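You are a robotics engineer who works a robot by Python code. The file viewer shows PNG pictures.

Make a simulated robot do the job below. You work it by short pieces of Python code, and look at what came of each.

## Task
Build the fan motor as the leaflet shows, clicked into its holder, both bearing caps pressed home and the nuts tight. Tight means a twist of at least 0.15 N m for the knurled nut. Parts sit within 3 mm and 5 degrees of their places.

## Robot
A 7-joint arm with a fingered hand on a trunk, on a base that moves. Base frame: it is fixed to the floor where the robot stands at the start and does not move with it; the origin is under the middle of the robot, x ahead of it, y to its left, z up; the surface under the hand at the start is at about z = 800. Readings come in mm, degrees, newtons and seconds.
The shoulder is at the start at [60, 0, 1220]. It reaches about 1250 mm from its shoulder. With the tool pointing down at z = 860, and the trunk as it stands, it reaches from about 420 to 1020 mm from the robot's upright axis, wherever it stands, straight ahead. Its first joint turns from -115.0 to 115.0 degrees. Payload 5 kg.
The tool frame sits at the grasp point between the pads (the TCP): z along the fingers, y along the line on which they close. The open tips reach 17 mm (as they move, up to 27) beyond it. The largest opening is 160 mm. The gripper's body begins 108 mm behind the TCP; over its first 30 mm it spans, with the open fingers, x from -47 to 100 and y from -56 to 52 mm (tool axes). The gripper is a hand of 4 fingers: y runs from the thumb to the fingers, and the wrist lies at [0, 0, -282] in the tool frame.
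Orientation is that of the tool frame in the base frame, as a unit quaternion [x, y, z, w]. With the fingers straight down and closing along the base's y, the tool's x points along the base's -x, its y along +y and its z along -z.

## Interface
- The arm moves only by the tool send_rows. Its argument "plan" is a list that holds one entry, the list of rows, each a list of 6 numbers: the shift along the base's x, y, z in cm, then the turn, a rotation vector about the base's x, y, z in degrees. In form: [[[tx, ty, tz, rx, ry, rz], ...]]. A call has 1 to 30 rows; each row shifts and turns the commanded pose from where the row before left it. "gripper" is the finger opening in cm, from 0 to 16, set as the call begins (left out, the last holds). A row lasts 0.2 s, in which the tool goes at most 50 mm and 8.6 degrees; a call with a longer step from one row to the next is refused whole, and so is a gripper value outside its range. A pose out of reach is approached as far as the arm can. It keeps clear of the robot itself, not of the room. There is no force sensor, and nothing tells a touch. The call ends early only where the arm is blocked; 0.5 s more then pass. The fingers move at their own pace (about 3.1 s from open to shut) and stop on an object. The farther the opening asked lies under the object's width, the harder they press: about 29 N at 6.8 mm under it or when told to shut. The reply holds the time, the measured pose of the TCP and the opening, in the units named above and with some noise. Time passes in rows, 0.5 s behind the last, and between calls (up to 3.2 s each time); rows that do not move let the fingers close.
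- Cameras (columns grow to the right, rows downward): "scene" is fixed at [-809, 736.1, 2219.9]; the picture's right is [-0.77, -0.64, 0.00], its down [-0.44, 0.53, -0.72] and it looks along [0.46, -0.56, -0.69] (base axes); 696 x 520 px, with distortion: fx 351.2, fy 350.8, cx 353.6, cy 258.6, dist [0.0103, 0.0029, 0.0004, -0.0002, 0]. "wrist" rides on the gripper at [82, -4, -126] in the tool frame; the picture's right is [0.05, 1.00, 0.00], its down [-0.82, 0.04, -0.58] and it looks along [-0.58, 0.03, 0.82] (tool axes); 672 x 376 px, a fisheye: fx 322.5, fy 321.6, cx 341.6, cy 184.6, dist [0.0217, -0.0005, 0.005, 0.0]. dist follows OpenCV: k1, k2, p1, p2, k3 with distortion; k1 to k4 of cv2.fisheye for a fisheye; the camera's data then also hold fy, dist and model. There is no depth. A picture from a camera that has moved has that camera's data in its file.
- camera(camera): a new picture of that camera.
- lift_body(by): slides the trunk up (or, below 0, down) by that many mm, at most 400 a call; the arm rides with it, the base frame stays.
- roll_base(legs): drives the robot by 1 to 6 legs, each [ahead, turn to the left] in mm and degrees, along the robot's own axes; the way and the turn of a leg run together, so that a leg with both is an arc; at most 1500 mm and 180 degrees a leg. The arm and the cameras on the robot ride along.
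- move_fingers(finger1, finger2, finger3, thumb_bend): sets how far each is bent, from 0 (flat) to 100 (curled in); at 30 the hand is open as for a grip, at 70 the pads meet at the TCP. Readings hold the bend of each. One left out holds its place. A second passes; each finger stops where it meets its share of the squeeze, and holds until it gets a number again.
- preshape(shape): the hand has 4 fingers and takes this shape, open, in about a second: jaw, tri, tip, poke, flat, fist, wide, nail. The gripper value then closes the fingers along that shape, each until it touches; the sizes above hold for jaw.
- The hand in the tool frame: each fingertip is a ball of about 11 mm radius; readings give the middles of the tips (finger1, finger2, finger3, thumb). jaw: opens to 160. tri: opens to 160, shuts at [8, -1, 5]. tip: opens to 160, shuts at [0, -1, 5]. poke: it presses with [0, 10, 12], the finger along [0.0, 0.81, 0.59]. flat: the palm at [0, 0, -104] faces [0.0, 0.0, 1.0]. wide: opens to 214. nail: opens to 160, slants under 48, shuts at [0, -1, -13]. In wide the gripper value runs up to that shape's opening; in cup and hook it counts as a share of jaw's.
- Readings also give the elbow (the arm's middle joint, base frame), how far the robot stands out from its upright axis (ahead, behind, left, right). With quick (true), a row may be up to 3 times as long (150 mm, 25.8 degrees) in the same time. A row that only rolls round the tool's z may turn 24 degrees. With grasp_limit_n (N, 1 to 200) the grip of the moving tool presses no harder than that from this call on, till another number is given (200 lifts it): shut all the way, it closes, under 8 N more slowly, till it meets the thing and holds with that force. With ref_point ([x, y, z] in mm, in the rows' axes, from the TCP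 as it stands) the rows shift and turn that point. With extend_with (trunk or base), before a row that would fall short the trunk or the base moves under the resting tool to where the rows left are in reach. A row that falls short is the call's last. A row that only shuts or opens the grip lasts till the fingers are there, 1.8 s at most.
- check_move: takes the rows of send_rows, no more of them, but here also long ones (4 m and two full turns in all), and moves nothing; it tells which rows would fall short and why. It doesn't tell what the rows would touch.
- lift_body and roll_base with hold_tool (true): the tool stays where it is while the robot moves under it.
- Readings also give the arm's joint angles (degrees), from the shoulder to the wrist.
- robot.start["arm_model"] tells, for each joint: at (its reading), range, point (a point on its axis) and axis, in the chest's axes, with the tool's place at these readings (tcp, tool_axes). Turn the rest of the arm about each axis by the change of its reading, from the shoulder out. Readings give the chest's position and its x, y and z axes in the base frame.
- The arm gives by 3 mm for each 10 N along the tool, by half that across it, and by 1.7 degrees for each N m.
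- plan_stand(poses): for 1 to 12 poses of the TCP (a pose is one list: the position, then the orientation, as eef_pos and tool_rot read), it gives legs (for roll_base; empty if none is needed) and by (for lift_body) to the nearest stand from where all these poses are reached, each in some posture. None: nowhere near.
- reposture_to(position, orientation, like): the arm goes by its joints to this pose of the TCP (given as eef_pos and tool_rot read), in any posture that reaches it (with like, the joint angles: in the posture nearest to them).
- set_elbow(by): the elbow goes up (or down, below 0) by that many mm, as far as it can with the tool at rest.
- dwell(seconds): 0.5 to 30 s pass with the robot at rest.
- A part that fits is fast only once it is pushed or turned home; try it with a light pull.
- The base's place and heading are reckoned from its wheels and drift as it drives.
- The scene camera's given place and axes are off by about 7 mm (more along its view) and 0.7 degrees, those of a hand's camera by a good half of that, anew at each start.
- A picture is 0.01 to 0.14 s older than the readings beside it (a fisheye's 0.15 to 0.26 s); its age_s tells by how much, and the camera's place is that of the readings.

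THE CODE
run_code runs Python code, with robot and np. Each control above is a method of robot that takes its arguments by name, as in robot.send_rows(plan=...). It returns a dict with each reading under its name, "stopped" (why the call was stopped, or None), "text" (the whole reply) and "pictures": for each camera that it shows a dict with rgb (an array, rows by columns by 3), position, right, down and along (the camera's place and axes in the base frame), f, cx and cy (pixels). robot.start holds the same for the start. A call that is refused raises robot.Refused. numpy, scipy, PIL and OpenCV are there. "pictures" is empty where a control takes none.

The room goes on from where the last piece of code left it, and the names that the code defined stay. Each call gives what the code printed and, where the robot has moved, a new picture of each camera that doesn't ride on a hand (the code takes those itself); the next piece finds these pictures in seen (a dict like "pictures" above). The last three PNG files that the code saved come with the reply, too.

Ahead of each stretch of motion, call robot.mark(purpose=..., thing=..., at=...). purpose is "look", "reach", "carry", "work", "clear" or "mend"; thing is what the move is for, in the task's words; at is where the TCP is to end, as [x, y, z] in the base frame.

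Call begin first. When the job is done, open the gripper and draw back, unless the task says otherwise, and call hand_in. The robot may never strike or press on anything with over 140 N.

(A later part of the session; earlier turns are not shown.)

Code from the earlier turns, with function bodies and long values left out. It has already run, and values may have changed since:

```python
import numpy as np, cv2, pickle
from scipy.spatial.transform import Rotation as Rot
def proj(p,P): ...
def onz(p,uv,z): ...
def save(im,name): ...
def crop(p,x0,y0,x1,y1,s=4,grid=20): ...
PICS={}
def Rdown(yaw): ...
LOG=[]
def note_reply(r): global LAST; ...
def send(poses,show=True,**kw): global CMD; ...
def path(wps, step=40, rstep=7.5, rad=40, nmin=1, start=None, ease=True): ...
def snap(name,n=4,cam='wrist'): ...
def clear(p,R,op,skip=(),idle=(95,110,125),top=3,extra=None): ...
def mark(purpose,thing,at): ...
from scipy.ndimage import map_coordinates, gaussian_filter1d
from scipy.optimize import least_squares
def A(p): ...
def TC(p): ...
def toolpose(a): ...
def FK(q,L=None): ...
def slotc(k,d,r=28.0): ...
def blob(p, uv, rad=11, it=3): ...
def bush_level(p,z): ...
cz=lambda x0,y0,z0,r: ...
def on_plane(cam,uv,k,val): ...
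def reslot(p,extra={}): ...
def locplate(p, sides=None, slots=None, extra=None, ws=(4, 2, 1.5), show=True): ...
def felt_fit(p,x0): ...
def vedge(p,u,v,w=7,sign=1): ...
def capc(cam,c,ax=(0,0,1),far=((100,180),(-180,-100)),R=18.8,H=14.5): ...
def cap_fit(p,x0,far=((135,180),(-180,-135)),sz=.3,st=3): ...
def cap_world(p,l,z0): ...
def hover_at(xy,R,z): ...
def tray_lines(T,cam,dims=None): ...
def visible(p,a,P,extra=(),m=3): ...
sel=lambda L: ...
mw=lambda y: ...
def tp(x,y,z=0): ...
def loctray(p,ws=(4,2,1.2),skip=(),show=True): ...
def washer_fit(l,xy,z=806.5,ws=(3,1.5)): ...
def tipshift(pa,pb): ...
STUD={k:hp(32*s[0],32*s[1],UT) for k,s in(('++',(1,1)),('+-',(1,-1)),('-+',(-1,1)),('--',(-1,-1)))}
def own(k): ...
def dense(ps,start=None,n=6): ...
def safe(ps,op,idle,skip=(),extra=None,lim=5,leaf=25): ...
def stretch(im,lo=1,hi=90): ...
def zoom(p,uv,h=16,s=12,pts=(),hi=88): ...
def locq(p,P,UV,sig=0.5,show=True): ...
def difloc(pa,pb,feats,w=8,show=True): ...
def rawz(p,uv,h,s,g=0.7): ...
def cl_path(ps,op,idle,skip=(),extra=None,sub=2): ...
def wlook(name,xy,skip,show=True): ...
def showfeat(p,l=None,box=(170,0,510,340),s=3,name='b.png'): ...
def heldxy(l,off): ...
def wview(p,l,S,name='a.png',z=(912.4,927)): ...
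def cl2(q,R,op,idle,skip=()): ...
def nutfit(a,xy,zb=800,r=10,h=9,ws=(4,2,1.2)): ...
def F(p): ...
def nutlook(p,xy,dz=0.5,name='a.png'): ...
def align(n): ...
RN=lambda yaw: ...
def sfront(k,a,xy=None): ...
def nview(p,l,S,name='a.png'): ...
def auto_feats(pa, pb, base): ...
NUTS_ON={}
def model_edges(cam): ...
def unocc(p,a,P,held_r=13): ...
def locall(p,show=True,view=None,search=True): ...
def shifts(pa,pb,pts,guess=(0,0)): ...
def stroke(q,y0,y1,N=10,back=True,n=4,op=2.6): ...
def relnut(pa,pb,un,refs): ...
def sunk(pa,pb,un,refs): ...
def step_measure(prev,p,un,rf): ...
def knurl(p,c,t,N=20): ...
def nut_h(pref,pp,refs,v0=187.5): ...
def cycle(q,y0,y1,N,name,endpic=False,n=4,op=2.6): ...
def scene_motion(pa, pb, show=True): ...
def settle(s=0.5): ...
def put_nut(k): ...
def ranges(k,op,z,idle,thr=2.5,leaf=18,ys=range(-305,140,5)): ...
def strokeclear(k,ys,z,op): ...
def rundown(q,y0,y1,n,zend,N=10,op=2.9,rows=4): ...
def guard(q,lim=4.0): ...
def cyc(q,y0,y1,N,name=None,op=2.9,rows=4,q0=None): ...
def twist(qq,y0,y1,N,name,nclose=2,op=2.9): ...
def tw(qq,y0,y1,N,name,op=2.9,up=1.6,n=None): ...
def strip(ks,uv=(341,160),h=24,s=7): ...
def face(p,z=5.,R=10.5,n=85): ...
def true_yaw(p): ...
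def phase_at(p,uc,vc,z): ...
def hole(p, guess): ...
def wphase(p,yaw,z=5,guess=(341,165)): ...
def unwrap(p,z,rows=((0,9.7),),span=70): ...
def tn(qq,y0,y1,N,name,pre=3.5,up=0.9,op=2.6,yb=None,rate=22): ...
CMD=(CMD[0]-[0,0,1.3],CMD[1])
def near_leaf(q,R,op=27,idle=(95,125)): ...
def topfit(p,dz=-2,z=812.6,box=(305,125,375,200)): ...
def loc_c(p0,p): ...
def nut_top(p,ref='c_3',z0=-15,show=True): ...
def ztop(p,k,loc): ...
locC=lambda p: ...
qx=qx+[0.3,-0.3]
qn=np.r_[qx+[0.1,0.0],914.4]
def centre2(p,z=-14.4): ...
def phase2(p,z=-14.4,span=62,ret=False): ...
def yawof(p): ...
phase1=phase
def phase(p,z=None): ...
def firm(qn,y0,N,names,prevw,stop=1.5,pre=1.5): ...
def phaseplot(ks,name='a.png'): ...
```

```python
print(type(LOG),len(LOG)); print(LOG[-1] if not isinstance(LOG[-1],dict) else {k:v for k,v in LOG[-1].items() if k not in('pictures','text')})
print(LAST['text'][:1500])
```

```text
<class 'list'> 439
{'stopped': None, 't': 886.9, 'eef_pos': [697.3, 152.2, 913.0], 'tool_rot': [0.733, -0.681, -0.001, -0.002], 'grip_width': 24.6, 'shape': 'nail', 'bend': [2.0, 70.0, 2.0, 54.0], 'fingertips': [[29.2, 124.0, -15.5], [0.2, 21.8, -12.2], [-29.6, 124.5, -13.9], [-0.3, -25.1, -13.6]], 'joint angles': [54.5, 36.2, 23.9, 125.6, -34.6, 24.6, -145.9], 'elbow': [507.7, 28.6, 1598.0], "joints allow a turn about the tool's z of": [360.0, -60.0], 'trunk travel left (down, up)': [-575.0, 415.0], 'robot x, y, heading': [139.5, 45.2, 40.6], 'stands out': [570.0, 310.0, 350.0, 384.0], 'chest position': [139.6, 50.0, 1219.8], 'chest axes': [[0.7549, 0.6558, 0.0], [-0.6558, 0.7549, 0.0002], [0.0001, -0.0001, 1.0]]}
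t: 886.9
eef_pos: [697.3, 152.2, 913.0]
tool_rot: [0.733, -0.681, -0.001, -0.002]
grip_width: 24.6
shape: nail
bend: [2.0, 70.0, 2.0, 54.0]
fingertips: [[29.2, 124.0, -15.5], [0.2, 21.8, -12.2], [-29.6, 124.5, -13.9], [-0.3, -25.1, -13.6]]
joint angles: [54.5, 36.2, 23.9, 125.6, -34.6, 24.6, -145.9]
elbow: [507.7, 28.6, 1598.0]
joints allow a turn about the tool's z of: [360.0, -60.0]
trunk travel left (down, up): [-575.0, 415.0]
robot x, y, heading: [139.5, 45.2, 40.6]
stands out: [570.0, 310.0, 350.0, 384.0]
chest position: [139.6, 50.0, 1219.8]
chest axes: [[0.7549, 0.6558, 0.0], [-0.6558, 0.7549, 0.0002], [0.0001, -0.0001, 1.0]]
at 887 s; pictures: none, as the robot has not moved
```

```python
for r in LOG:
    if r['t']>690 and r['grip_width'] is not None and r['grip_width']<19 and r['shape']=='nail':
        f_=r['fingertips']; M=Rot.from_quat(r['tool_rot']).as_matrix(); yw=np.degrees(np.arctan2(-M[1,0],-M[0,0]))
        print(r['t'],'yaw %.2f'%yw,'g',r['grip_width'],f_[1],f_[3],'dx %.1f'%(f_[1][0]-f_[3][0]),r['bend'],r['eef_pos'])
```

```text
694.8 yaw 138.06 g 10.4 [0.0, 12.0, -14.4] [0.7, -14.8, -16.1] dx -0.7 [6.0, 74.0, 6.0, 87.0] [759.3, 173.8, 911.7]
699.1 yaw 148.31 g 11.8 [0.3, 13.3, -14.5] [-0.1, -14.5, -17.3] dx 0.4 [7.0, 74.0, 7.0, 88.0] [749.2, 181.1, 912.0]
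704.5 yaw 132.97 g 5.8 [-0.3, 2.7, -17.9] [0.2, -12.1, -19.5] dx -0.5 [15.0, 79.0, 14.0, 91.0] [750.7, 194.3, 914.3]
705.1 yaw 132.61 g 5.7 [0.2, 8.2, -15.7] [-0.3, -15.0, -14.4] dx 0.5 [2.0, 76.0, 1.0, 86.0] [756.7, 186.9, 919.5]
715.2 yaw 150.09 g 10.1 [-0.1, 12.9, -13.4] [0.1, -16.2, -16.7] dx -0.2 [11.0, 74.0, 11.0, 88.0] [755.5, 177.6, 914.5]
718.8 yaw 156.10 g 12.7 [0.1, 13.1, -14.8] [0.5, -16.6, -17.0] dx -0.4 [12.0, 74.0, 12.0, 89.0] [753.7, 178.4, 913.2]
722.6 yaw 145.92 g 12.8 [0.1, 13.7, -14.8] [1.1, -15.6, -16.9] dx -1.0 [14.0, 74.0, 14.0, 89.0] [757.1, 177.5, 913.3]
726.7 yaw 162.28 g 11.4 [-0.6, 13.9, -13.3] [0.2, -16.7, -17.0] dx -0.8 [10.0, 73.0, 11.0, 89.0] [750.1, 180.0, 913.2]
730.3 yaw 146.06 g 9.7 [-0.5, 10.5, -14.3] [0.7, -17.4, -15.7] dx -1.2 [15.0, 75.0, 16.0, 88.0] [758.0, 174.4, 913.2]
734.4 yaw 145.92 g 9.7 [-0.4, 11.5, -14.0] [0.1, -16.5, -15.5] dx -0.5 [19.0, 75.0, 18.0, 88.0] [757.9, 173.7, 912.1]
748.0 yaw 68.08 g 15.0 [1.0, 16.5, -12.1] [0.4, -21.1, -14.1] dx 0.6 [13.0, 72.0, 12.0, 56.0] [790.9, 382.5, 800.5]
749.9 yaw 68.14 g 14.2 [1.0, 16.5, -12.1] [0.4, -21.1, -14.1] dx 0.6 [26.0, 72.0, 25.0, 57.0] [791.4, 380.9, 834.2]
753.0 yaw 92.11 g 13.6 [0.0, 16.5, -11.8] [0.1, -20.1, -14.7] dx -0.1 [27.0, 72.0, 26.0, 57.0] [695.2, 151.5, 939.4]
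754.1 yaw 92.11 g 13.7 [-0.6, 16.6, -11.7] [0.0, -21.1, -14.3] dx -0.6 [27.0, 72.0, 26.0, 57.0] [696.3, 152.1, 931.3]
755.8 yaw 92.11 g 11.8 [0.2, 14.3, -13.1] [-0.1, -19.6, -14.8] dx 0.3 [27.0, 73.0, 27.0, 57.0] [697.1, 151.1, 919.4]
756.9 yaw 42.20 g 11.7 [0.2, 14.3, -13.1] [-0.1, -19.6, -14.8] dx 0.3 [27.0, 73.0, 27.0, 57.0] [697.2, 152.7, 918.1]
761.2 yaw 41.84 g 14.5 [-0.3, 16.9, -12.3] [0.0, -21.5, -14.6] dx -0.3 [22.0, 72.0, 25.0, 56.0] [696.9, 154.4, 915.3]
765.2 yaw 41.84 g 15.2 [-0.7, 17.0, -11.9] [0.0, -20.6, -13.5] dx -0.7 [23.0, 72.0, 24.0, 56.0] [696.7, 151.2, 915.3]
769.3 yaw 42.09 g 13.8 [0.1, 15.7, -11.6] [-0.3, -20.7, -13.9] dx 0.4 [24.0, 72.0, 24.0, 56.0] [696.8, 151.7, 915.3]
773.3 yaw 41.69 g 14.7 [-0.2, 17.3, -11.6] [0.1, -20.7, -14.0] dx -0.3 [22.0, 72.0, 22.0, 56.0] [696.1, 153.1, 913.7]
777.3 yaw 41.58 g 15.3 [0.2, 17.1, -11.7] [-0.8, -20.8, -13.6] dx 1.0 [24.0, 72.0, 22.0, 56.0] [698.0, 152.2, 915.4]
781.4 yaw 41.47 g 14.3 [0.7, 17.0, -11.1] [0.1, -20.8, -13.7] dx 0.6 [18.0, 72.0, 15.0, 56.0] [696.4, 152.4, 914.4]
785.8 yaw 41.58 g 15.2 [0.4, 16.7, -12.1] [0.6, -20.8, -14.0] dx -0.2 [20.0, 72.0, 24.0, 57.0] [697.1, 152.3, 914.3]
789.8 yaw 41.73 g 13.9 [0.5, 16.0, -12.1] [0.0, -20.7, -13.9] dx 0.5 [15.0, 72.0, 18.0, 56.0] [696.6, 152.9, 913.7]
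793.8 yaw 41.84 g 14.2 [0.9, 15.9, -12.5] [-0.7, -21.4, -13.5] dx 1.6 [24.0, 72.0, 24.0, 56.0] [696.9, 152.8, 913.4]
797.8 yaw 42.09 g 14.2 [0.4, 17.5, -11.8] [-0.7, -21.2, -14.7] dx 1.1 [20.0, 72.0, 22.0, 56.0] [697.0, 152.9, 913.4]
801.8 yaw 41.94 g 15.1 [0.4, 17.3, -11.3] [-0.5, -21.6, -15.2] dx 0.9 [25.0, 72.0, 24.0, 56.0] [695.9, 151.1, 914.7]
805.8 yaw 41.84 g 14.4 [0.0, 17.0, -11.9] [0.1, -21.2, -14.8] dx -0.1 [17.0, 72.0, 22.0, 57.0] [696.2, 151.2, 914.6]
809.8 yaw 41.94 g 14.8 [0.0, 16.3, -12.0] [-0.5, -21.3, -13.4] dx 0.5 [24.0, 72.0, 24.0, 56.0] [696.3, 151.2, 914.5]
813.8 yaw 41.84 g 15.3 [1.2, 17.0, -11.5] [0.0, -20.4, -15.5] dx 1.2 [17.0, 72.0, 25.0, 56.0] [697.1, 151.5, 913.7]
817.7 yaw 41.94 g 14.2 [-0.6, 16.4, -11.8] [-0.9, -21.3, -13.1] dx 0.3 [20.0, 72.0, 24.0, 57.0] [697.4, 151.3, 913.7]
821.7 yaw 41.94 g 14.6 [0.0, 17.0, -12.7] [-0.6, -20.9, -14.6] dx 0.6 [20.0, 72.0, 15.0, 56.0] [696.9, 151.0, 913.4]
826.1 yaw 43.07 g 15.2 [-0.2, 17.3, -12.6] [-0.1, -21.0, -13.9] dx -0.1 [24.0, 72.0, 23.0, 57.0] [697.3, 152.6, 913.3]
830.2 yaw 42.82 g 14.1 [-0.6, 16.1, -12.2] [-0.7, -21.0, -14.5] dx 0.1 [22.0, 72.0, 24.0, 57.0] [697.1, 153.0, 913.2]
834.2 yaw 42.92 g 14.3 [-0.4, 15.5, -12.8] [0.3, -20.7, -13.7] dx -0.7 [23.0, 72.0, 24.0, 56.0] [696.3, 152.8, 913.5]
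838.2 yaw 43.07 g 14.9 [0.1, 16.9, -12.1] [0.3, -21.1, -14.7] dx -0.2 [24.0, 72.0, 26.0, 56.0] [696.5, 151.8, 914.5]
842.2 yaw 42.71 g 14.5 [-0.1, 17.2, -12.1] [-0.3, -20.9, -14.0] dx 0.2 [24.0, 72.0, 24.0, 57.0] [696.5, 152.0, 914.3]
846.2 yaw 43.07 g 13.8 [0.1, 17.0, -12.5] [0.0, -21.6, -13.8] dx 0.1 [25.0, 72.0, 23.0, 57.0] [695.4, 152.1, 913.0]
850.4 yaw 48.77 g 14.7 [0.3, 16.9, -11.5] [-0.7, -20.9, -13.7] dx 1.0 [19.0, 72.0, 20.0, 56.0] [697.5, 152.5, 912.5]
854.7 yaw 58.05 g 15.5 [0.0, 17.5, -11.1] [0.1, -20.9, -15.3] dx -0.1 [21.0, 72.0, 18.0, 56.0] [697.1, 152.9, 913.0]
858.8 yaw 42.09 g 15.4 [0.2, 16.9, -13.2] [0.4, -21.3, -14.5] dx -0.2 [23.0, 72.0, 23.0, 56.0] [697.0, 152.0, 911.9]
863.1 yaw 41.73 g 15.4 [0.3, 16.2, -11.7] [0.4, -21.2, -14.0] dx -0.1 [24.0, 72.0, 19.0, 57.0] [697.0, 151.7, 911.5]
868.3 yaw 60.10 g 12.6 [0.0, 15.3, -13.7] [0.1, -20.1, -16.0] dx -0.1 [19.0, 73.0, 25.0, 57.0] [696.7, 152.1, 912.1]
872.3 yaw 60.16 g 13.8 [-0.2, 14.5, -13.4] [0.6, -17.0, -16.5] dx -0.8 [26.0, 73.0, 24.0, 57.0] [695.7, 151.9, 911.9]
876.9 yaw 55.18 g 12.0 [0.5, 12.8, -14.4] [0.2, -18.0, -17.5] dx 0.3 [24.0, 74.0, 27.0, 89.0] [696.6, 153.6, 912.6]
880.9 yaw 69.80 g 10.4 [0.0, 12.7, -14.1] [0.5, -17.1, -16.5] dx -0.5 [16.0, 74.0, 17.0, 88.0] [697.5, 151.6, 914.3]
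884.9 yaw 70.05 g 11.9 [-0.5, 12.8, -14.3] [0.2, -17.0, -17.0] dx -0.7 [11.0, 74.0, 10.0, 88.0] [697.7, 151.7, 913.9]
at 887 s; pictures: none, as the robot has not moved
```

```python
def rimc(p,z=-14.4):
    t=TC(p); c0=centre2(p,z)
    I=p['rgb'].astype(np.float32); g=np.sqrt(I*255)@np.array([.5,.5,-1.0])
    # near rim (picture bottom) against the plate, far rim against the side
    out=[]
    for an0,an1,img in ((110,250,g),(-50,50,np.sqrt(I*255)@np.array([1.,0,0]))):
        for a_ in np.radians(np.linspace(an0,an1,25)):
            rs=np.arange(8,11.4,.05); P=np.c_[c0[0]+rs*np.cos(a_),c0[1]+rs*np.sin(a_),0*rs+z]
            s=map_coordinates(img,(proj(t,P)-.5).T[::-1],order=3); d=-np.gradient(gaussian_filter1d(s,3)); i=np.argmax(d); out.append(P[i,:2])
    out=np.array(out); so=least_squares(lambda y:np.hypot(*(out-y[:2]).T)-y[2],np.r_[c0,9.6],loss='soft_l1',f_scale=.15); return so.x
def tipprof(p,z=-14.4):
    t=TC(p); c=rimc(p,z); I=p['rgb'].astype(float)[...,2]; xs=np.arange(-4,4.01,.05)
    s=np.mean([map_coordinates(I,(proj(t,np.c_[c[0]+xs,0*xs+c[1]+dy,0*xs+z])-.5).T[::-1],order=3) for dy in(-.4,0,.4)],0)
    top=s[(xs>-.3)&(xs<.5)].mean(); lo=s[xs<-1.5].min(); i=np.nonzero((s<(top+lo)/2)&(xs<0))[0].max()
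    return xs[i],c
for k in ['c_7','c_8','c_9','c_10','c_11','c_20','c_21','c_30','c_31','c_32','c_33','c_34','c_35','t7_1','t7_2','t7_3','t8_1','t8_2','t9_0','t9_1','t9_2','t9_3','t9_4','t9_5','t9_6']:
    try: x,c=tipprof(PICS[k]); print(k,'tip near edge %.2f'%x,c.round(2))
    except Exception as e: print(k,e)
```

```text
c_7 tip near edge -0.05 [-0.67 -0.16  9.84]
c_8 tip near edge -0.35 [-0.5  -0.05  9.68]
c_9 tip near edge -0.85 [-0.14 -0.44  9.81]
c_10 tip near edge -0.90 [-0.01 -0.71  9.71]
c_11 tip near edge -0.70 [-0.45 -0.22  9.64]
c_20 tip near edge -0.90 [-0.05  0.11  9.77]
c_21 tip near edge -0.90 [-0.82 -0.12  9.76]
c_30 tip near edge -0.85 [-1.65  0.25  9.85]
c_31 tip near edge -0.75 [-0.51 -0.24  9.75]
c_32 tip near edge -0.95 [-0.71  0.26  9.78]
c_33 tip near edge -1.10 [0.14 0.   9.55]
c_34 tip near edge -1.15 [0.3  0.18 9.57]
c_35 tip near edge -1.00 [ 0.53 -0.72  9.5 ]
t7_1 tip near edge -1.65 [-0.27 -0.22  9.66]
t7_2 tip near edge -1.65 [-0.18  0.14  9.67]
t7_3 tip near edge -1.70 [ 1.02 -0.54  9.6 ]
t8_1 tip near edge -1.40 [-0.15  0.97  9.84]
t8_2 tip near edge -1.45 [0.53 0.41 9.76]
t9_0 tip near edge -1.55 [-0.03  0.02  9.75]
t9_1 tip near edge -1.70 [1.13 0.94 9.73]
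t9_2 tip near edge -1.40 [ 0.59 -0.27  9.66]
t9_3 tip near edge -1.55 [ 0.43 -0.25  9.73]
t9_4 tip near edge -1.55 [0.81 0.53 9.66]
t9_5 tip near edge -1.55 [-0.23  0.24  9.7 ]
t9_6 tip near edge -1.50 [-0.34  0.1   9.71]
at 887 s; pictures: none, as the robot has not moved
```

```python
qx=qx+[0.0,-0.3]
def lightrun(qq,names,prevw,y0=94,y1=43,N=10):
    zeros=0
    for nm in names:
        p=cyc(qq,y0,y1,N,name=nm,op=2.5,rows=3); ph,c,snr=phase2(p); w=(ph-y0)%18; d=(w-prevw+9)%18-9; prevw=w
        print('   d %.1f'%d,c,'tip %.2f'%tipprof(p)[0]); zeros=zeros+1 if abs(d)<2 else 0
        if zeros==2: break
    return prevw
pw=lightrun(np.r_[qx,914.5],['c_4%d'%i for i in range(4)],11.3)
ks=[k for k in ['c_35','c_40','c_41','c_42','c_43'] if k in PICS]
phaseplot(ks); save(np.hstack([rawz(PICS[k],(340,185),22,6,1.0) for k in ks]),'b.png')
```

```text
t 890.9 grip 10.5 [-2.2  0.4  1.4] [-0.3 -0.1 -1.6]
   d -7.8 [0.2 0.1] tip -1.35
t 894.9 grip 13.3 [-0.2 -1.3  1.9] [-0.9  0.2 -1.1]
   d 0.0 [ 0.4 -0.3] tip -1.35
t 900.3 grip 13.8 [-0.  -0.1  0.5] [-0.4 -1.5 -1.1]
   d -2.1 [0.2 0.1] tip -1.55
t 904.4 grip 13.9 [-0.6 -0.4  0.8] [-0.5  0.2 -0.1]
   d 2.7 [-0.  -0.3] tip -1.35
c_35 15.3 [ 0.9 -0.6] 6.1 world 11.3
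c_40 7.5 [0.2 0.1] 5.5 world 3.5
c_41 7.5 [ 0.4 -0.3] 8.1 world 3.5
c_42 5.4 [0.2 0.1] 7.4 world 1.4
c_43 8.1 [-0.  -0.3] 6.7 world 4.1
at 904 s; pictures: scene, a.png, b.png
```

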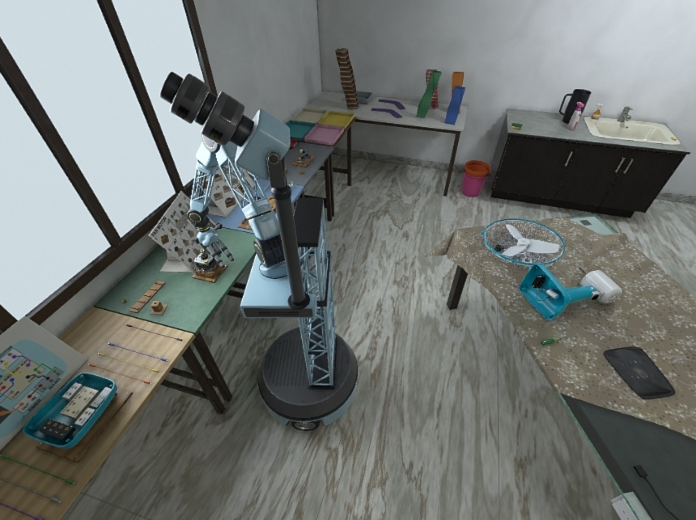

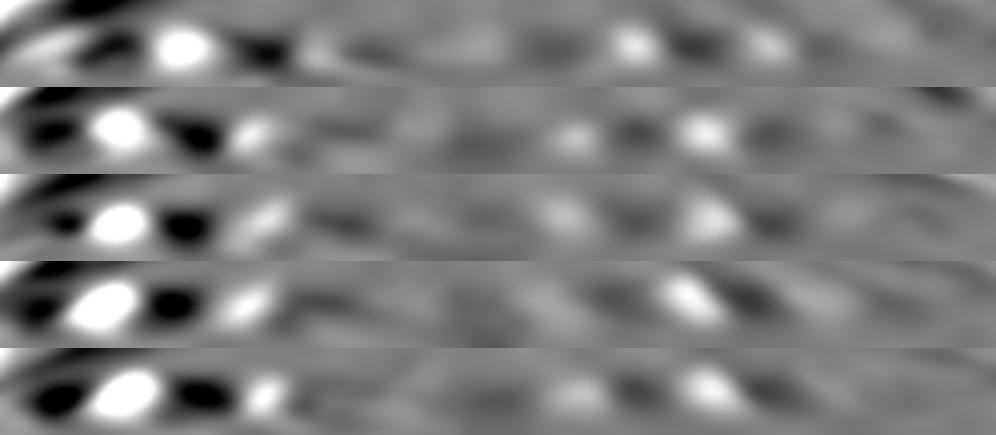

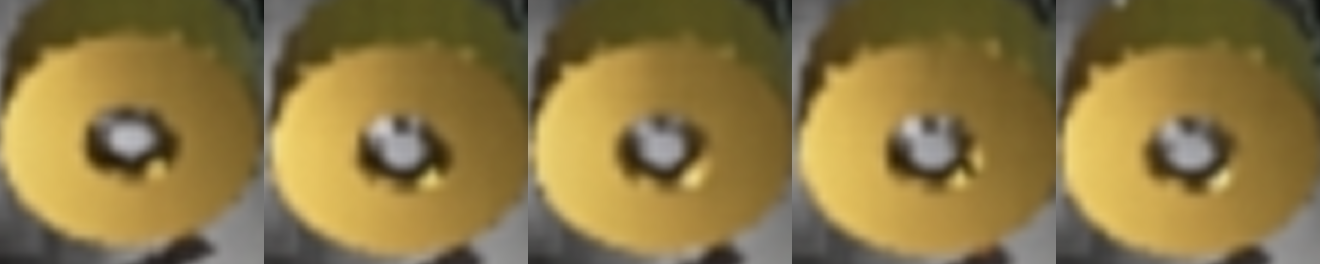

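```python
def firm(qn,y0,N,names,prevw,pre=1.5,L=23.9,need=2):
    zeros=0; out=[]
    for nm in names:
        p=tn(qn,y0,y0-L,N,nm,pre=pre,rate=24,op=2.5); w=(phase2(p)[0]-y0)%18; d=(w-prevw+3)%18-3; out.append(round(d,1)); prevw=w
        print('    tip %.2f'%tipprof(p)[0],'d %.1f'%d); zeros=zeros+1 if d<2 else 0
        if zeros==need: break
    print('turned',out); return prevw
qn=np.r_[qx,914.3]
pw=firm(qn,92,17,['c_50','c_51','c_52'],3.2)
ks=[k for k in ['c_43','c_50','c_51','c_52'] if k in PICS]
phaseplot(ks); save(np.hstack([rawz(PICS[k],(340,185),22,6,1.0) for k in ks]),'b.png')
```

```text
t 905.9 twist: apart 31.9 z -13.4 -15.5 err [ 0.6 -0.1  1.1] [-0.4 -1.1 -0.2] phase 14.6 world 12.6 [ 0.3 -0.1]
    tip -1.25 d 9.4
t 909.7 twist: apart 29.7 z -14.7 -15.5 err [-0.6 -0.6  1.1] [-1.  -0.9  0.5] phase 15.4 world 13.4 [ 0.5 -0.7]
    tip -1.30 d 0.8
t 913.7 twist: apart 28.2 z -15.2 -16.6 err [-3.2 -5.8  0.4] [-0.5 -0.7 -1.2] phase 12.0 world 10.0 [ 0.6 -0.3]
    tip -1.25 d 14.6
turned [9.4, 0.8, 14.6]
c_43 8.1 [-0.  -0.3] 6.7 world 4.1
c_50 14.6 [ 0.3 -0.1] 4.0 world 12.6
c_51 15.4 [ 0.5 -0.7] 4.4 world 13.4
c_52 12.0 [ 0.6 -0.3] 4.4 world 10.0
at 916 s; pictures: scene, a.png, b.png
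```

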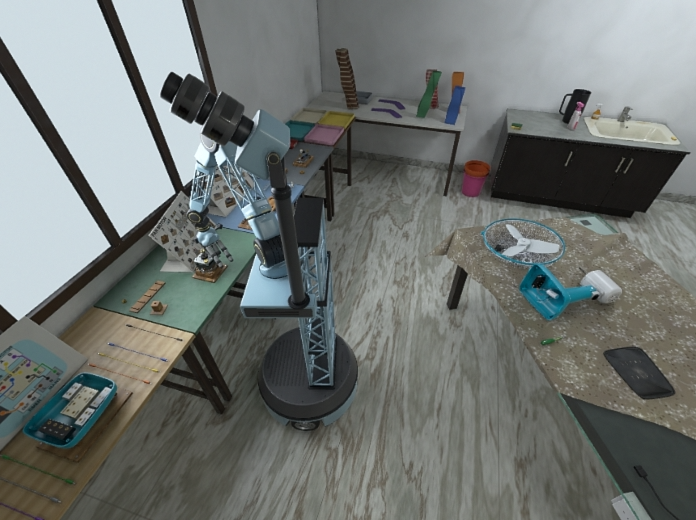

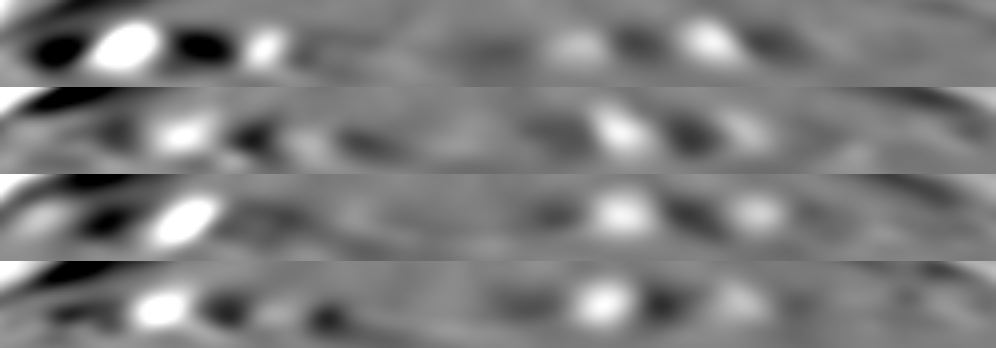

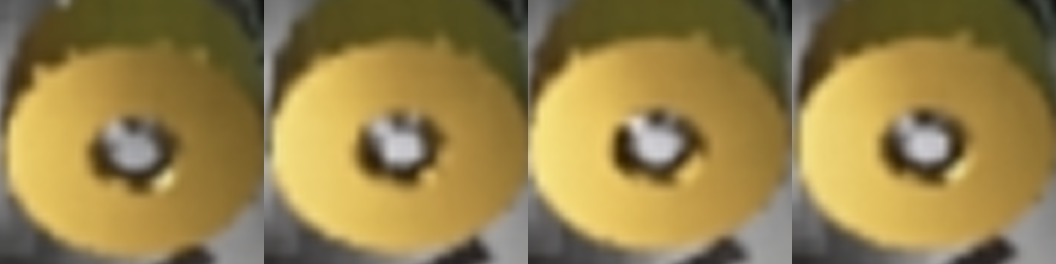

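```python
def holestrip(k,z=-14.4,h=50):
    p=PICS[k]; t=TC(p); c=(rimc(p,z)[:2]+centre2(p,z)+[-.35,0])/2; an=np.radians(np.linspace(60,300,601)); rs=np.linspace(1.8,4.6,h)
    M=np.array([np.stack([map_coordinates(p['rgb'][...,ch].astype(float),(proj(t,np.c_[c[0]+r*np.cos(an),c[1]+r*np.sin(an),0*an+z])-.5).T[::-1],order=3) for ch in range(3)],1) for r in rs])
    im=np.clip(M,0,255).astype(np.uint8).copy(); im=np.hstack([np.zeros((h,130,3),np.uint8),im]); cv2.putText(im,'%s %.1f'%(k,phase2(p)[0]),(2,30),0,.55,(255,255,255),1)
    for a_ in range(60,301,30): cv2.line(im,(130+int((a_-60)*2.5),0),(130+int((a_-60)*2.5),5),(0,255,255),1)
    return im
save(np.vstack([holestrip(k) for k in ['c_6','c_7','c_8','c_9','c_10','c_11','c_20','c_21','c_33','c_34','c_35','c_40','c_41','c_42','c_43','c_50','c_51','c_52']]),'a.png')
save(np.vstack([holestrip(k) for k in ['t7_1','t7_2','t7_3','t8_1','t8_2','t8_3','t9_0','t9_1','t9_2','t9_3','t9_4','t9_5','t9_6']]),'b.png')
```

```text
at 916 s; pictures: a.png, b.png
```

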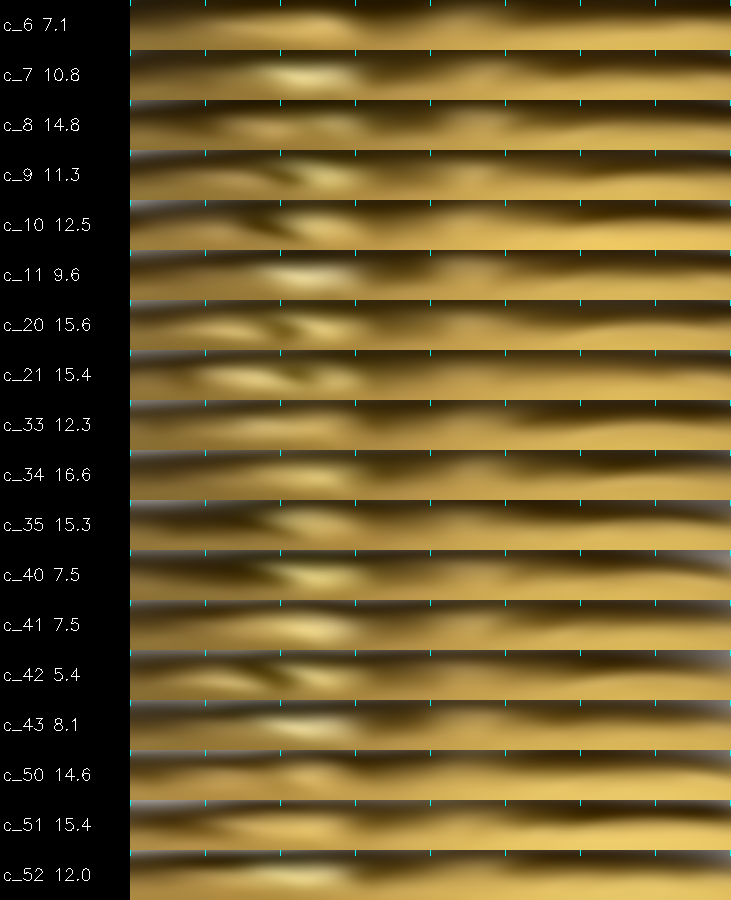

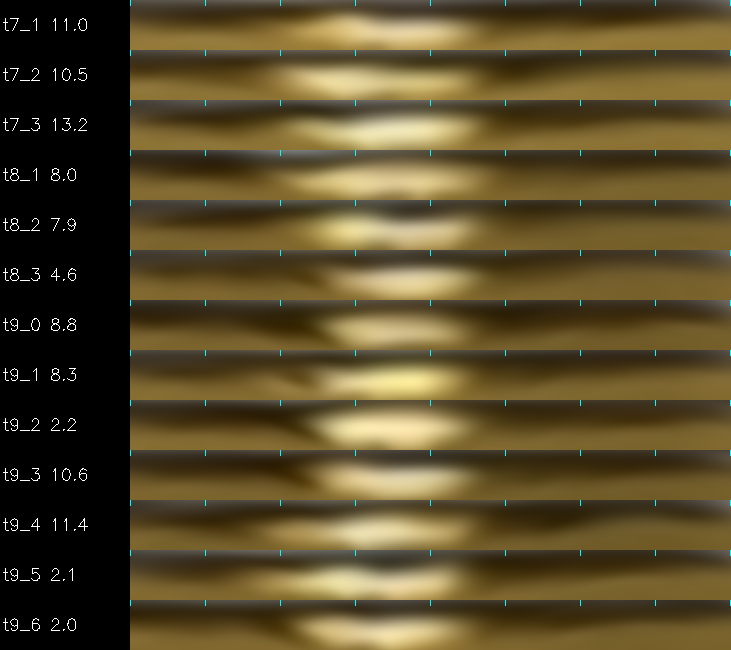

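```python
qn=np.r_[qx+[0.1,-0.3],914.3]
pw=firm(qn,92,17,['c_53','c_54','c_55'],10.0,L=13)
ks=[k for k in ['c_52','c_53','c_54','c_55'] if k in PICS]
phaseplot(ks)
```

```text
t 917.5 twist: apart 29.4 z -12.5 -16.0 err [-0.5 -0.  -0.3] [-1.2 -0.2  0.3] phase 14.8 world 12.8 [ 0.7 -0.6]
    tip -1.25 d 2.8
t 921.2 twist: apart 30.6 z -14.0 -16.2 err [-1.7  0.2  1.1] [-1.1 -0.1  0. ] phase 13.9 world 11.9 [0.9 0. ]
    tip -1.50 d -0.9
t 924.9 twist: apart 36.5 z -10.5 -13.5 err [ 0.3 -0.2  0.2] [-1.2 -1.  -0.8] phase 14.3 world 12.3 [ 0.1 -0.2]
    tip -1.40 d 0.4
turned [2.8, -0.9, 0.4]
c_52 12.0 [ 0.6 -0.3] 4.4 world 10.0
c_53 14.8 [ 0.7 -0.6] 3.1 world 12.8
c_54 13.9 [0.9 0. ] 4.8 world 11.9
c_55 14.3 [ 0.1 -0.2] 4.6 world 12.3
at 927 s; pictures: scene, a.png
```

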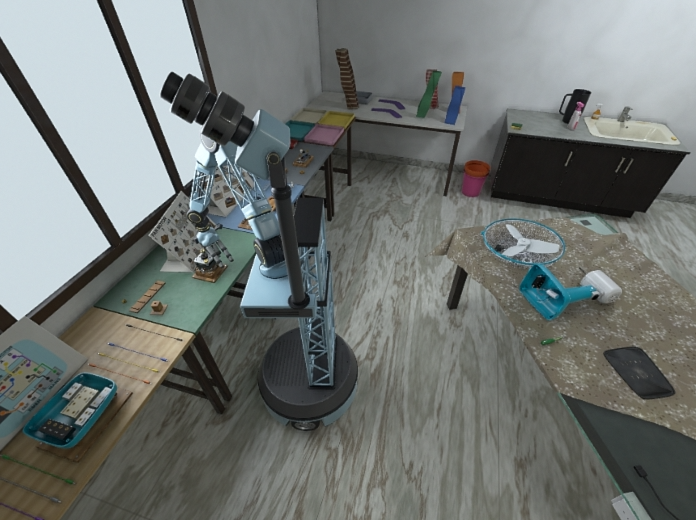

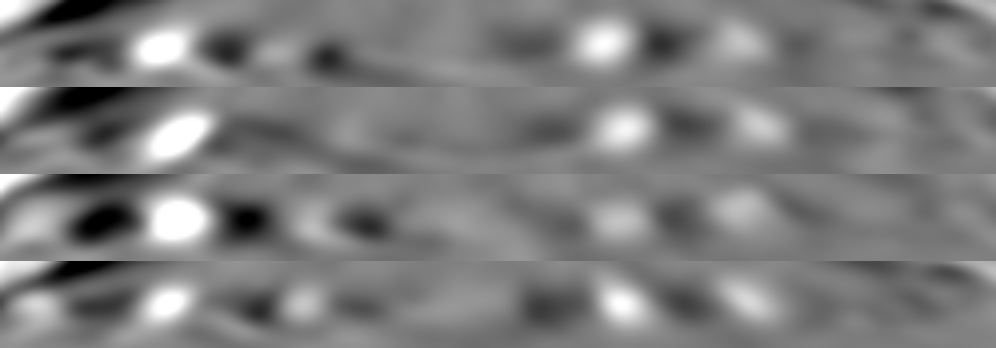

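```python
pw=firm(qn,92,17,['c_56'],12.3,L=23.9)
phaseplot(['c_54','c_55','c_56']); save(PICS['c_56']['rgb'],'b.png')
```

```text
t 928.5 twist: apart 29.4 z -13.7 -15.9 err [-4.4 -4.5  0.7] [-0.6  0.3  0.5] phase 14.6 world 12.6 [1.  0.1]
    tip -1.25 d 0.3
turned [0.3]
c_54 13.9 [0.9 0. ] 4.8 world 11.9
c_55 14.3 [ 0.1 -0.2] 4.6 world 12.3
c_56 14.6 [1.  0.1] 3.0 world 12.6
at 930 s; pictures: scene, a.png, b.png
```

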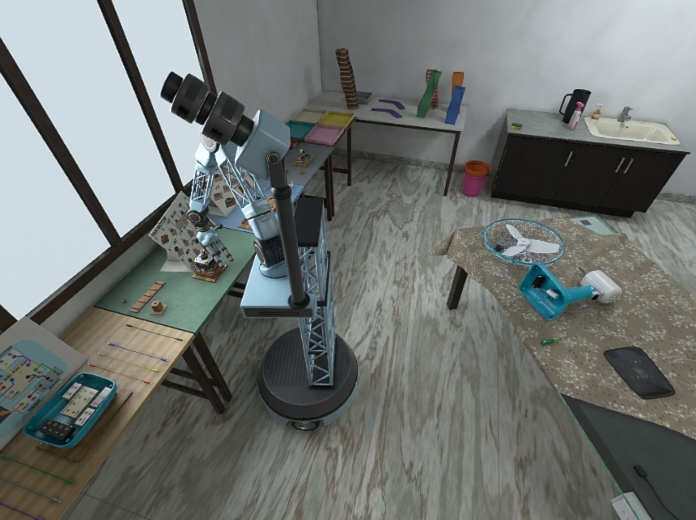

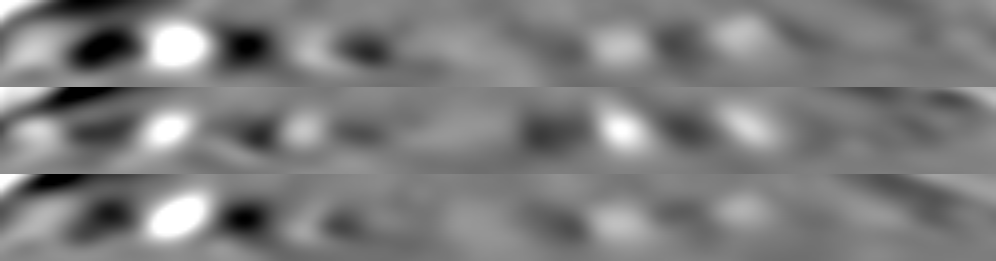

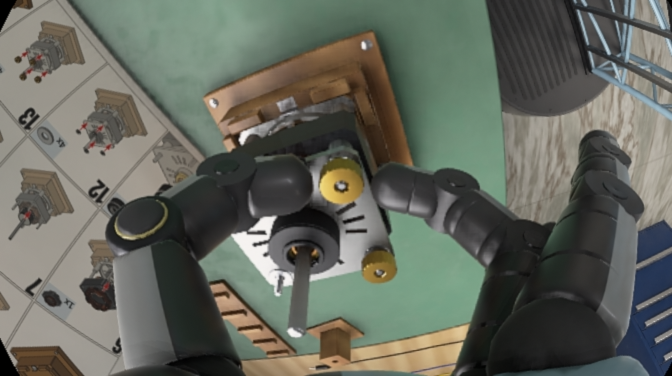

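```python
NUTS_ON['--']=927.5
for k in ('c_0','c_2'):
    p_=PICS[k]; c=p_['rgb'][330:365,340:378].astype(float); mk=(c[...,0]>c[...,2]*1.8+8)&(c[...,0]>c[...,1]*1.02); yy,xx=np.nonzero(mk); print(k,np.ravel(onz(A(p_),np.array([xx.mean()+340.5,yy.mean()+330.5]),808.5)).round(1))
for y in range(0,75,10):
    print(y,[clear(np.r_[850,606,z],Rdown(y),27,skip=('nutD',),idle=(95,125),top=2) for z in (802,832)])
YD=35; qh=hover_at(np.array([850.,606.]),Rdown(YD),832.)
wps=[(np.r_[CMD[0][:2],960.],Rdown(92)),(np.array([680,190,1000.]),Rdown(86)),(np.array([700,330,1000.]),Rdown(70)),(np.array([780,510,945.]),Rdown(45)),(np.array([840,595,872.]),Rdown(YD)),(qh,Rdown(YD))]
ps=path(wps,step=42,rstep=7,rad=30)
for q,R in ps:
    print(q.round(0),round(float(np.degrees(np.arctan2(*(-R.as_matrix()[:2,0])[::-1]))),0),clear(q,R,27,skip=('nut--','stud0','nutD'),idle=(95,125),top=2),near_leaf(q,R)[0])
```

```text
c_0 [851.6 612.  808.5]
c_2 [850.1 610.9 808.5]
0 [[(31.6, 'tray'), (36.9, 'rail1')], [(49.0, 'tray'), (49.7, 'rail1')]]
10 [[(39.0, 'tray'), (43.9, 'rail2')], [(54.5, 'tray'), (55.6, 'rail1')]]
20 [[(46.7, 'tray'), (51.9, 'rail2')], [(59.7, 'tray'), (60.6, 'rail1')]]
30 [[(40.6, 'tray'), (54.4, 'rail0')], [(47.2, 'tray'), (62.5, 'rail0')]]
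40 [[(27.6, 'tray'), (43.7, 'rail0')], [(35.2, 'tray'), (49.9, 'rail0')]]
50 [[(15.9, 'tray'), (31.4, 'rail0')], [(25.1, 'tray'), (37.9, 'rail0')]]
60 [[(3.5, 'tray'), (19.3, 'rail0')], [(15.8, 'tray'), (25.8, 'rail0')]]
70 [[(-7.9, 'tray'), (6.1, 'rail0')], [(10.1, 'tray'), (12.9, 'rail0')]]
[698. 150. 936.] 92.0 [(19.4, 'fcap'), (19.6, 'nut+-')] 150.6
[692. 163. 972.] 90.0 [(14.3, 'shaft'), (43.7, 'fcap')] 168.2
[683. 194. 996.] 86.0 [(18.4, 'shaft'), (66.4, 'fcap')] 172.0
[ 686.  234. 1000.] 81.0 [(34.7, 'shaft'), (72.4, 'fcap')] 153.6
[ 692.  275. 1000.] 76.0 [(65.1, 'shaft'), (79.3, 'stud3')] 134.8
[ 698.  315. 1000.] 72.0 [(96.5, 'stud3'), (98.7, 'shaft')] 121.5
[710. 353. 993.] 67.0 [(107.3, 'leaflet'), (116.4, 'stud3')] 107.3
[726. 389. 982.] 62.0 [(92.5, 'leaflet'), (117.8, 'standpost')] 92.5
[742. 425. 971.] 57.0 [(87.7, 'leaflet'), (102.6, 'standpost')] 87.7
[758. 460. 960.] 52.0 [(91.7, 'standpost'), (94.4, 'leaflet')] 94.4
[774. 496. 949.] 47.0 [(80.6, 'standpost'), (110.6, 'leaflet')] 110.6
[792. 527. 930.] 43.0 [(77.2, 'standpost'), (104.1, 'rail0')] 130.8
[811. 554. 907.] 40.0 [(81.9, 'rail0'), (85.4, 'tray')] 154.3
[830. 581. 883.] 37.0 [(66.9, 'tray'), (69.0, 'rail0')] 177.4
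[845. 601. 851.] 35.0 [(47.8, 'tray'), (58.5, 'rail0')] 197.8
[849. 606. 832.] 35.0 [(41.1, 'tray'), (56.2, 'rail0')] 205.8
at 930 s; pictures: none, as the robot has not moved
```

```python
YD=42; qh=hover_at(np.array([850.3,608.]),Rdown(YD),832.)
wps=[(np.r_[CMD[0][:2],975.],Rdown(92)),(np.array([680,190,1004.]),Rdown(87)),(np.array([700,330,1000.]),Rdown(72)),(np.array([780,510,945.]),Rdown(50)),(np.array([840,597,872.]),Rdown(YD)),(qh,Rdown(YD))]
ps=path(wps,step=42,rstep=7,rad=25)
safe(ps,27,(95,125),skip=('nut--','stud0','nutD','fplate','fcap','nut+-','nut-+'),lim=12)
mark('clear','third knurled nut',ps[1][0]); mark('reach','fourth knurled nut',np.r_[qh[:2],802])
send(ps+[ps[-1]]*2,gripper=2.7)
p=snap('d_0'); save(p['rgb'],'b.png')
try: y,w=nutlook(p,np.array([850.3,608.]),dz=-2)
except Exception as e: print(e)
```

```text
16 rows [(13.5, 'coil'), (13.5, 'stud2'), (15.6, 'shaft'), (18.5, 'fseat'), (25.1, 'stator')]
t 934.4 pos [847.7, 611.1, 829.5] err [-1.7  3.3 -2.5] rerr [-0.11 -0.04  0.45] grip 25.2 stop None q [10.9, 66.4, 15.2, 66.6, -18.4, 49.2, -83.9]
fit [849.57 608.79  10.63   6.72] sd [0.13 0.13 0.1  0.46] used 46/50 rms 0.36
nut [849.57 608.79  10.63   6.72] top in tool [-0.32 -1.46 17.4 ]
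at 934 s; pictures: scene, b.png, a.png
```

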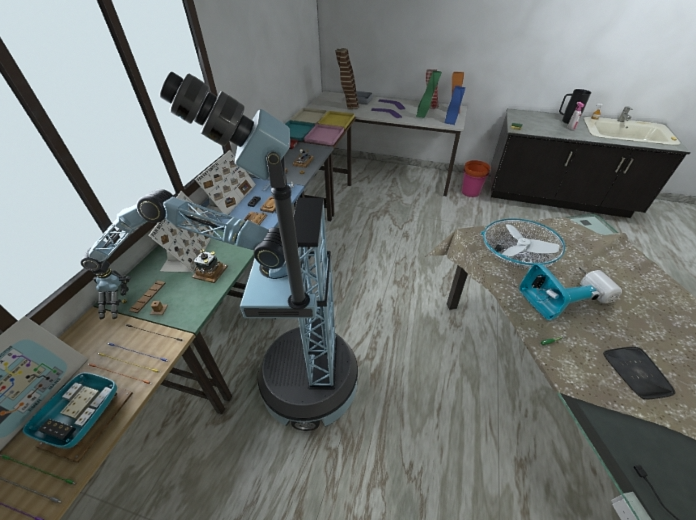

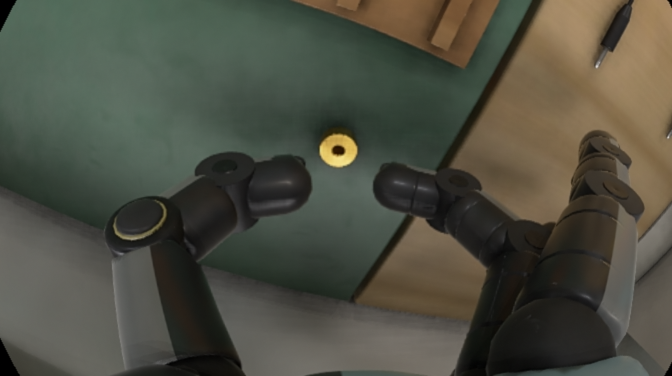

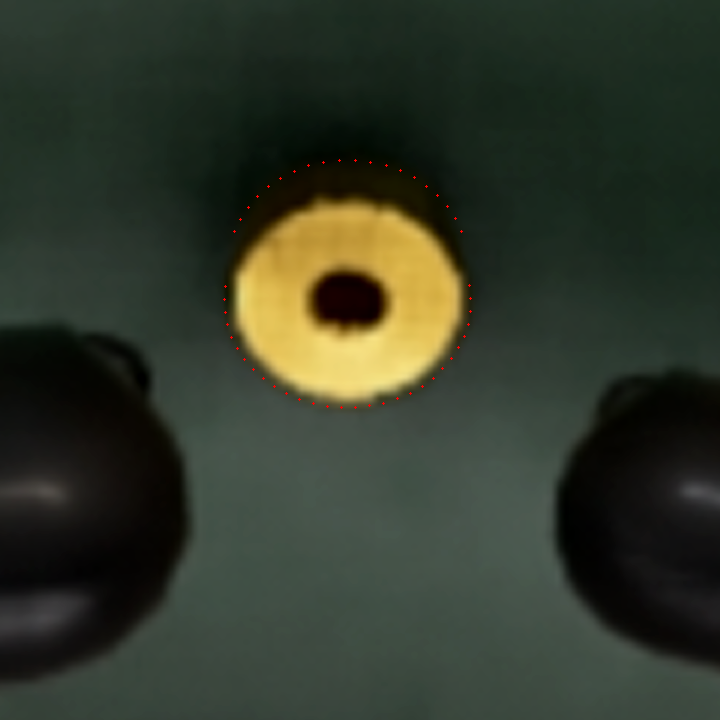

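```python
print([np.round(v,2) for v in topfit(p,box=(305,125,375,200))])
a=A(p); e,Rt=toolpose(a)
for uv in [(597,67),(604,50),(668,135),(671,120),(440,175),(360,292),(535,0)]:
    P_=np.ravel(onz(a,np.array(uv,float),802.)); print(uv,P_.round(0),Rt.inv().apply(P_-e).round(0))
t=TC(p); print(np.ravel(onz(t,np.array([338.1,150.1]),17.4)).round(2))
save(stretch(crop(p,400,0,672,376,3,0),1,99),'a.png')
```

```text
[array([848.96, 608.64, 812.6 ]), np.float64(9.31), array([ 0.23, -1.16, 17.4 ]), array([848.32, 609.65, 830.  ])]
(597, 67) [703. 675. 802.] [ 64. 146.  28.]
(604, 50) [694. 668. 802.] [ 75. 148.  28.]
(668, 135) [656. 774. 802.] [ 31. 251.  28.]
(671, 120) [650. 762. 802.] [ 44. 246.  28.]
(440, 175) [821. 667. 802.] [-19.  60.  29.]
(360, 292) [934. 719. 802.] [-137.   23.   29.]
(535, 0) [720. 617. 802.] [89. 92. 28.]
[ 0.87 -1.43 17.4 ]
at 934 s; pictures: a.png
```

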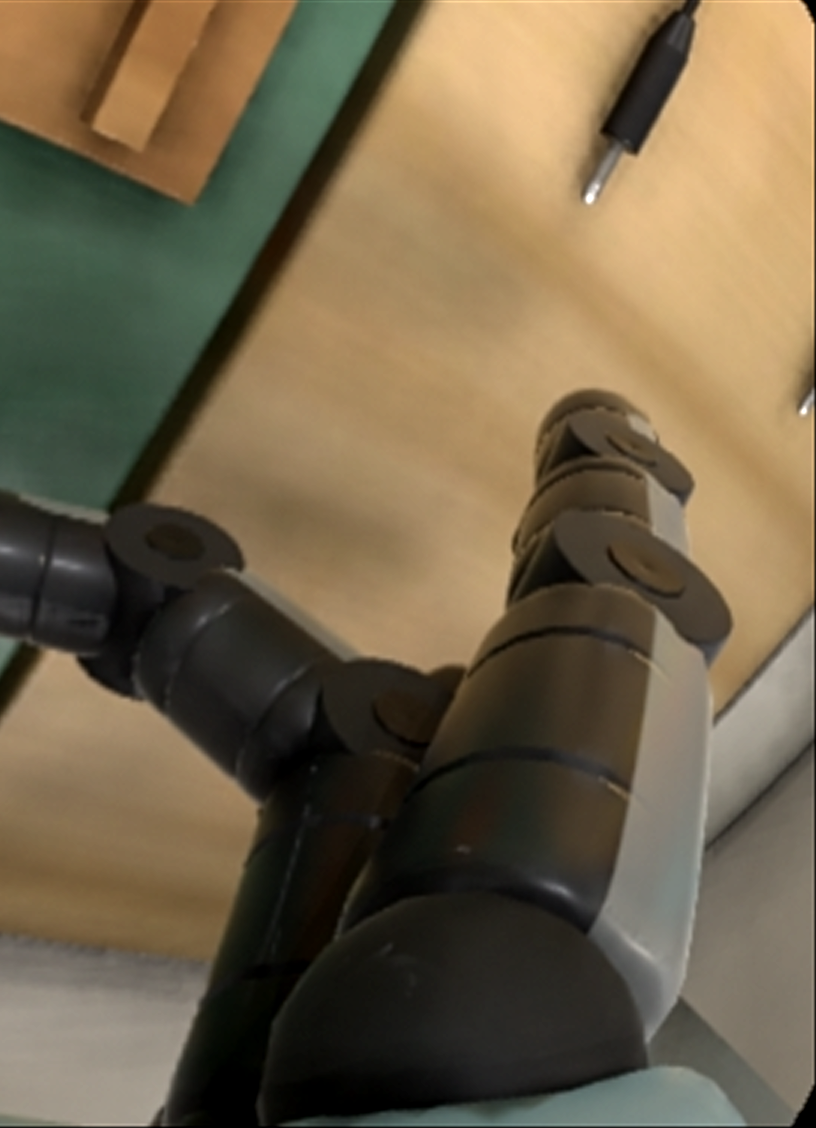

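```python
def woodedge(p,xs,ys,vertical):
    I=p['rgb'].astype(float); out=[]
    for k in (xs if vertical else ys):
        prof=I[ys[0]:ys[1],k] if vertical else I[k,xs[0]:xs[1]]
        r=gaussian_filter1d(prof[:,0],.8); i=np.argmax(np.gradient(r))
        out.append((k+.5,ys[0]+i+.5) if vertical else (xs[0]+i+.5,k+.5))
    return np.array(out)
E1=np.array([woodedge(PICS['d_0'],(x-18,x+18),[y],False)[0] for x,y in [(530,20),(510,55),(490,92),(470,128),(400,240),(375,278)]])
v=np.array([-np.sin(np.radians(24.6)),np.cos(np.radians(24.6))]); u=np.array([np.cos(np.radians(24.6)),np.sin(np.radians(24.6))])
E2=np.array([woodedge(PICS['c_2'],[x],(y-10,y+9),True)[0] for x,y in [(400,361),(420,354),(440,347)]])
E3=np.array([woodedge(PICS['c_3'],[x],(y-10,y+10),True)[0] for x,y in [(270,347),(290,344),(400,327),(430,320)]])
print(E1,E2,E3)
for z in (795,800,805,810):
    print(z,[[(round(float(P_[:2]@u)),round(float(P_[:2]@v),1)) for P_ in [np.ravel(onz(A(PICS[k]),q_,z)) for q_ in E]] for k,E in (('d_0',E1),('c_2',E2),('c_3',E3))])
save(np.vstack([crop(PICS['c_2'],330,300,500,376,6,0),crop(PICS['c_3'],280,300,450,376,6,0)]),'a.png')
```

```text
[[532.5  20.5]
 [514.5  55.5]
 [493.5  92.5]
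 [472.5 128.5]
 [400.5 240.5]
 [372.5 278.5]] [[400.5 351.5]
 [420.5 344.5]
 [440.5 351.5]] [[270.5 341.5]
 [290.5 344.5]
 [400.5 326.5]
 [430.5 320.5]]
795 [[(921, 269.7), (943, 270.3), (967, 270.3), (992, 270.7), (1089, 271.8), (1137, 271.5)], [(1024, 275.8), (997, 278.5), (992, 319.8)], [(978, 254.3), (946, 274.9), (737, 274.1), (685, 276.9)]]
800 [[(921, 266.7), (943, 267.2), (967, 267.3), (991, 267.6), (1084, 268.7), (1131, 268.4)], [(1018, 266.2), (992, 268.7), (987, 308.8)], [(972, 245.3), (941, 265.6), (736, 264.8), (685, 267.5)]]
805 [[(922, 263.6), (943, 264.1), (966, 264.2), (989, 264.5), (1080, 265.6), (1125, 265.3)], [(1012, 256.5), (986, 259.0), (982, 297.7)], [(967, 236.4), (936, 256.2), (735, 255.5), (684, 258.1)]]
810 [[(923, 260.6), (943, 261.1), (965, 261.1), (988, 261.4), (1076, 262.5), (1119, 262.2)], [(1006, 246.8), (981, 249.2), (977, 286.7)], [(961, 227.4), (931, 246.8), (733, 246.1), (684, 248.7)]]
at 934 s; pictures: a.png
```

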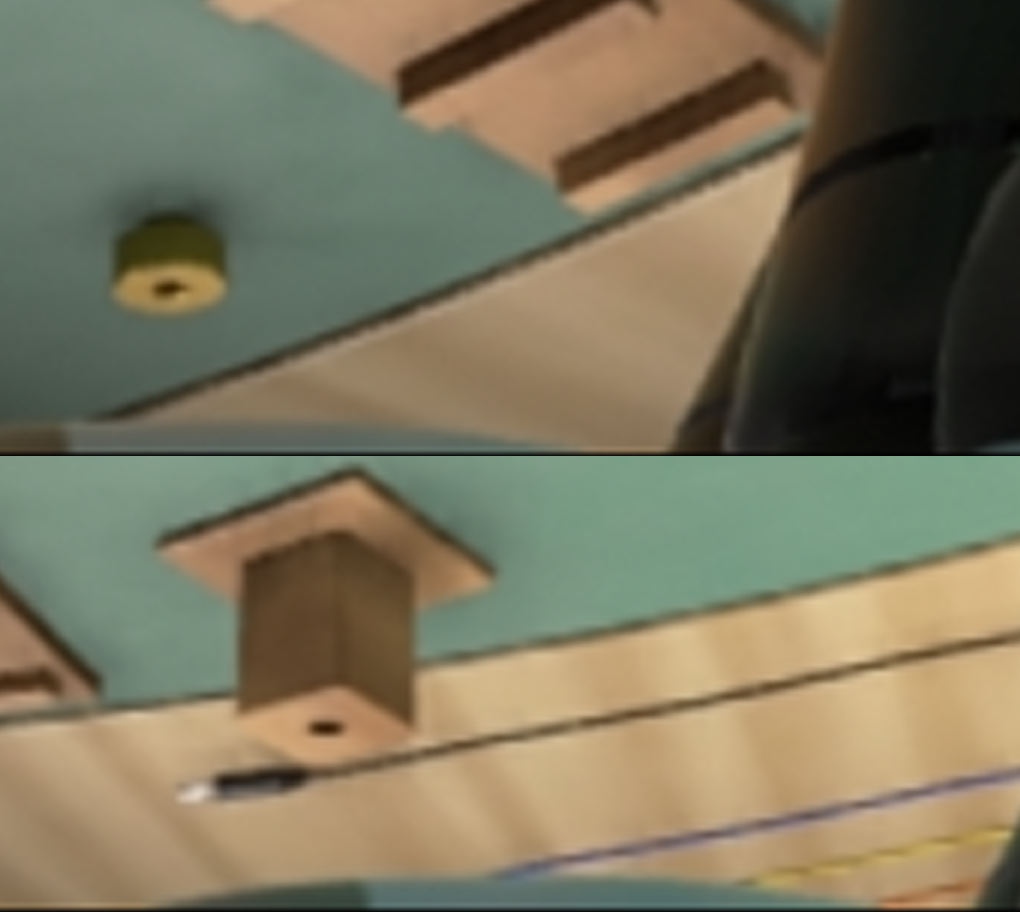

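```python
R=Rdown(YD); qg=np.r_[(qh+R.apply([0.4,-0.9,0]))[:2],802.2]
send([(np.r_[qg[:2],820.],R),(np.r_[qg[:2],809.],R),(np.r_[qg[:2],804.],R),(qg,R),(qg,R)])
p=snap('d_1'); print([np.round(v_,2) for v_ in topfit(p,dz=-1.8,box=(305,150,375,230))]); print(LAST['fingertips'], centre2(p,-12.2))
save(rawz(p,(340,190),60,6,0.8),'a.png')
```

```text
t 935.4 pos [848.0, 608.4, 800.5] err [-1.7  1.5 -1.7] rerr [-0.11 -0.04  0.45] grip 25.2 stop None q [10.8, 68.8, 14.8, 65.7, -18.8, 47.7, -83.9]
[array([851.11, 610.21, 812.6 ]), np.float64(7.12), array([ -3.41,  -0.08, -12.2 ]), array([848.55, 607.96, 800.4 ])]
[[29.5, 124.1, -14.8], [-0.6, 23.6, -11.2], [-30.0, 123.9, -13.9], [-0.1, -26.4, -14.3]] [ 1.92937543 -0.20601732]
at 935 s; pictures: scene, a.png
```

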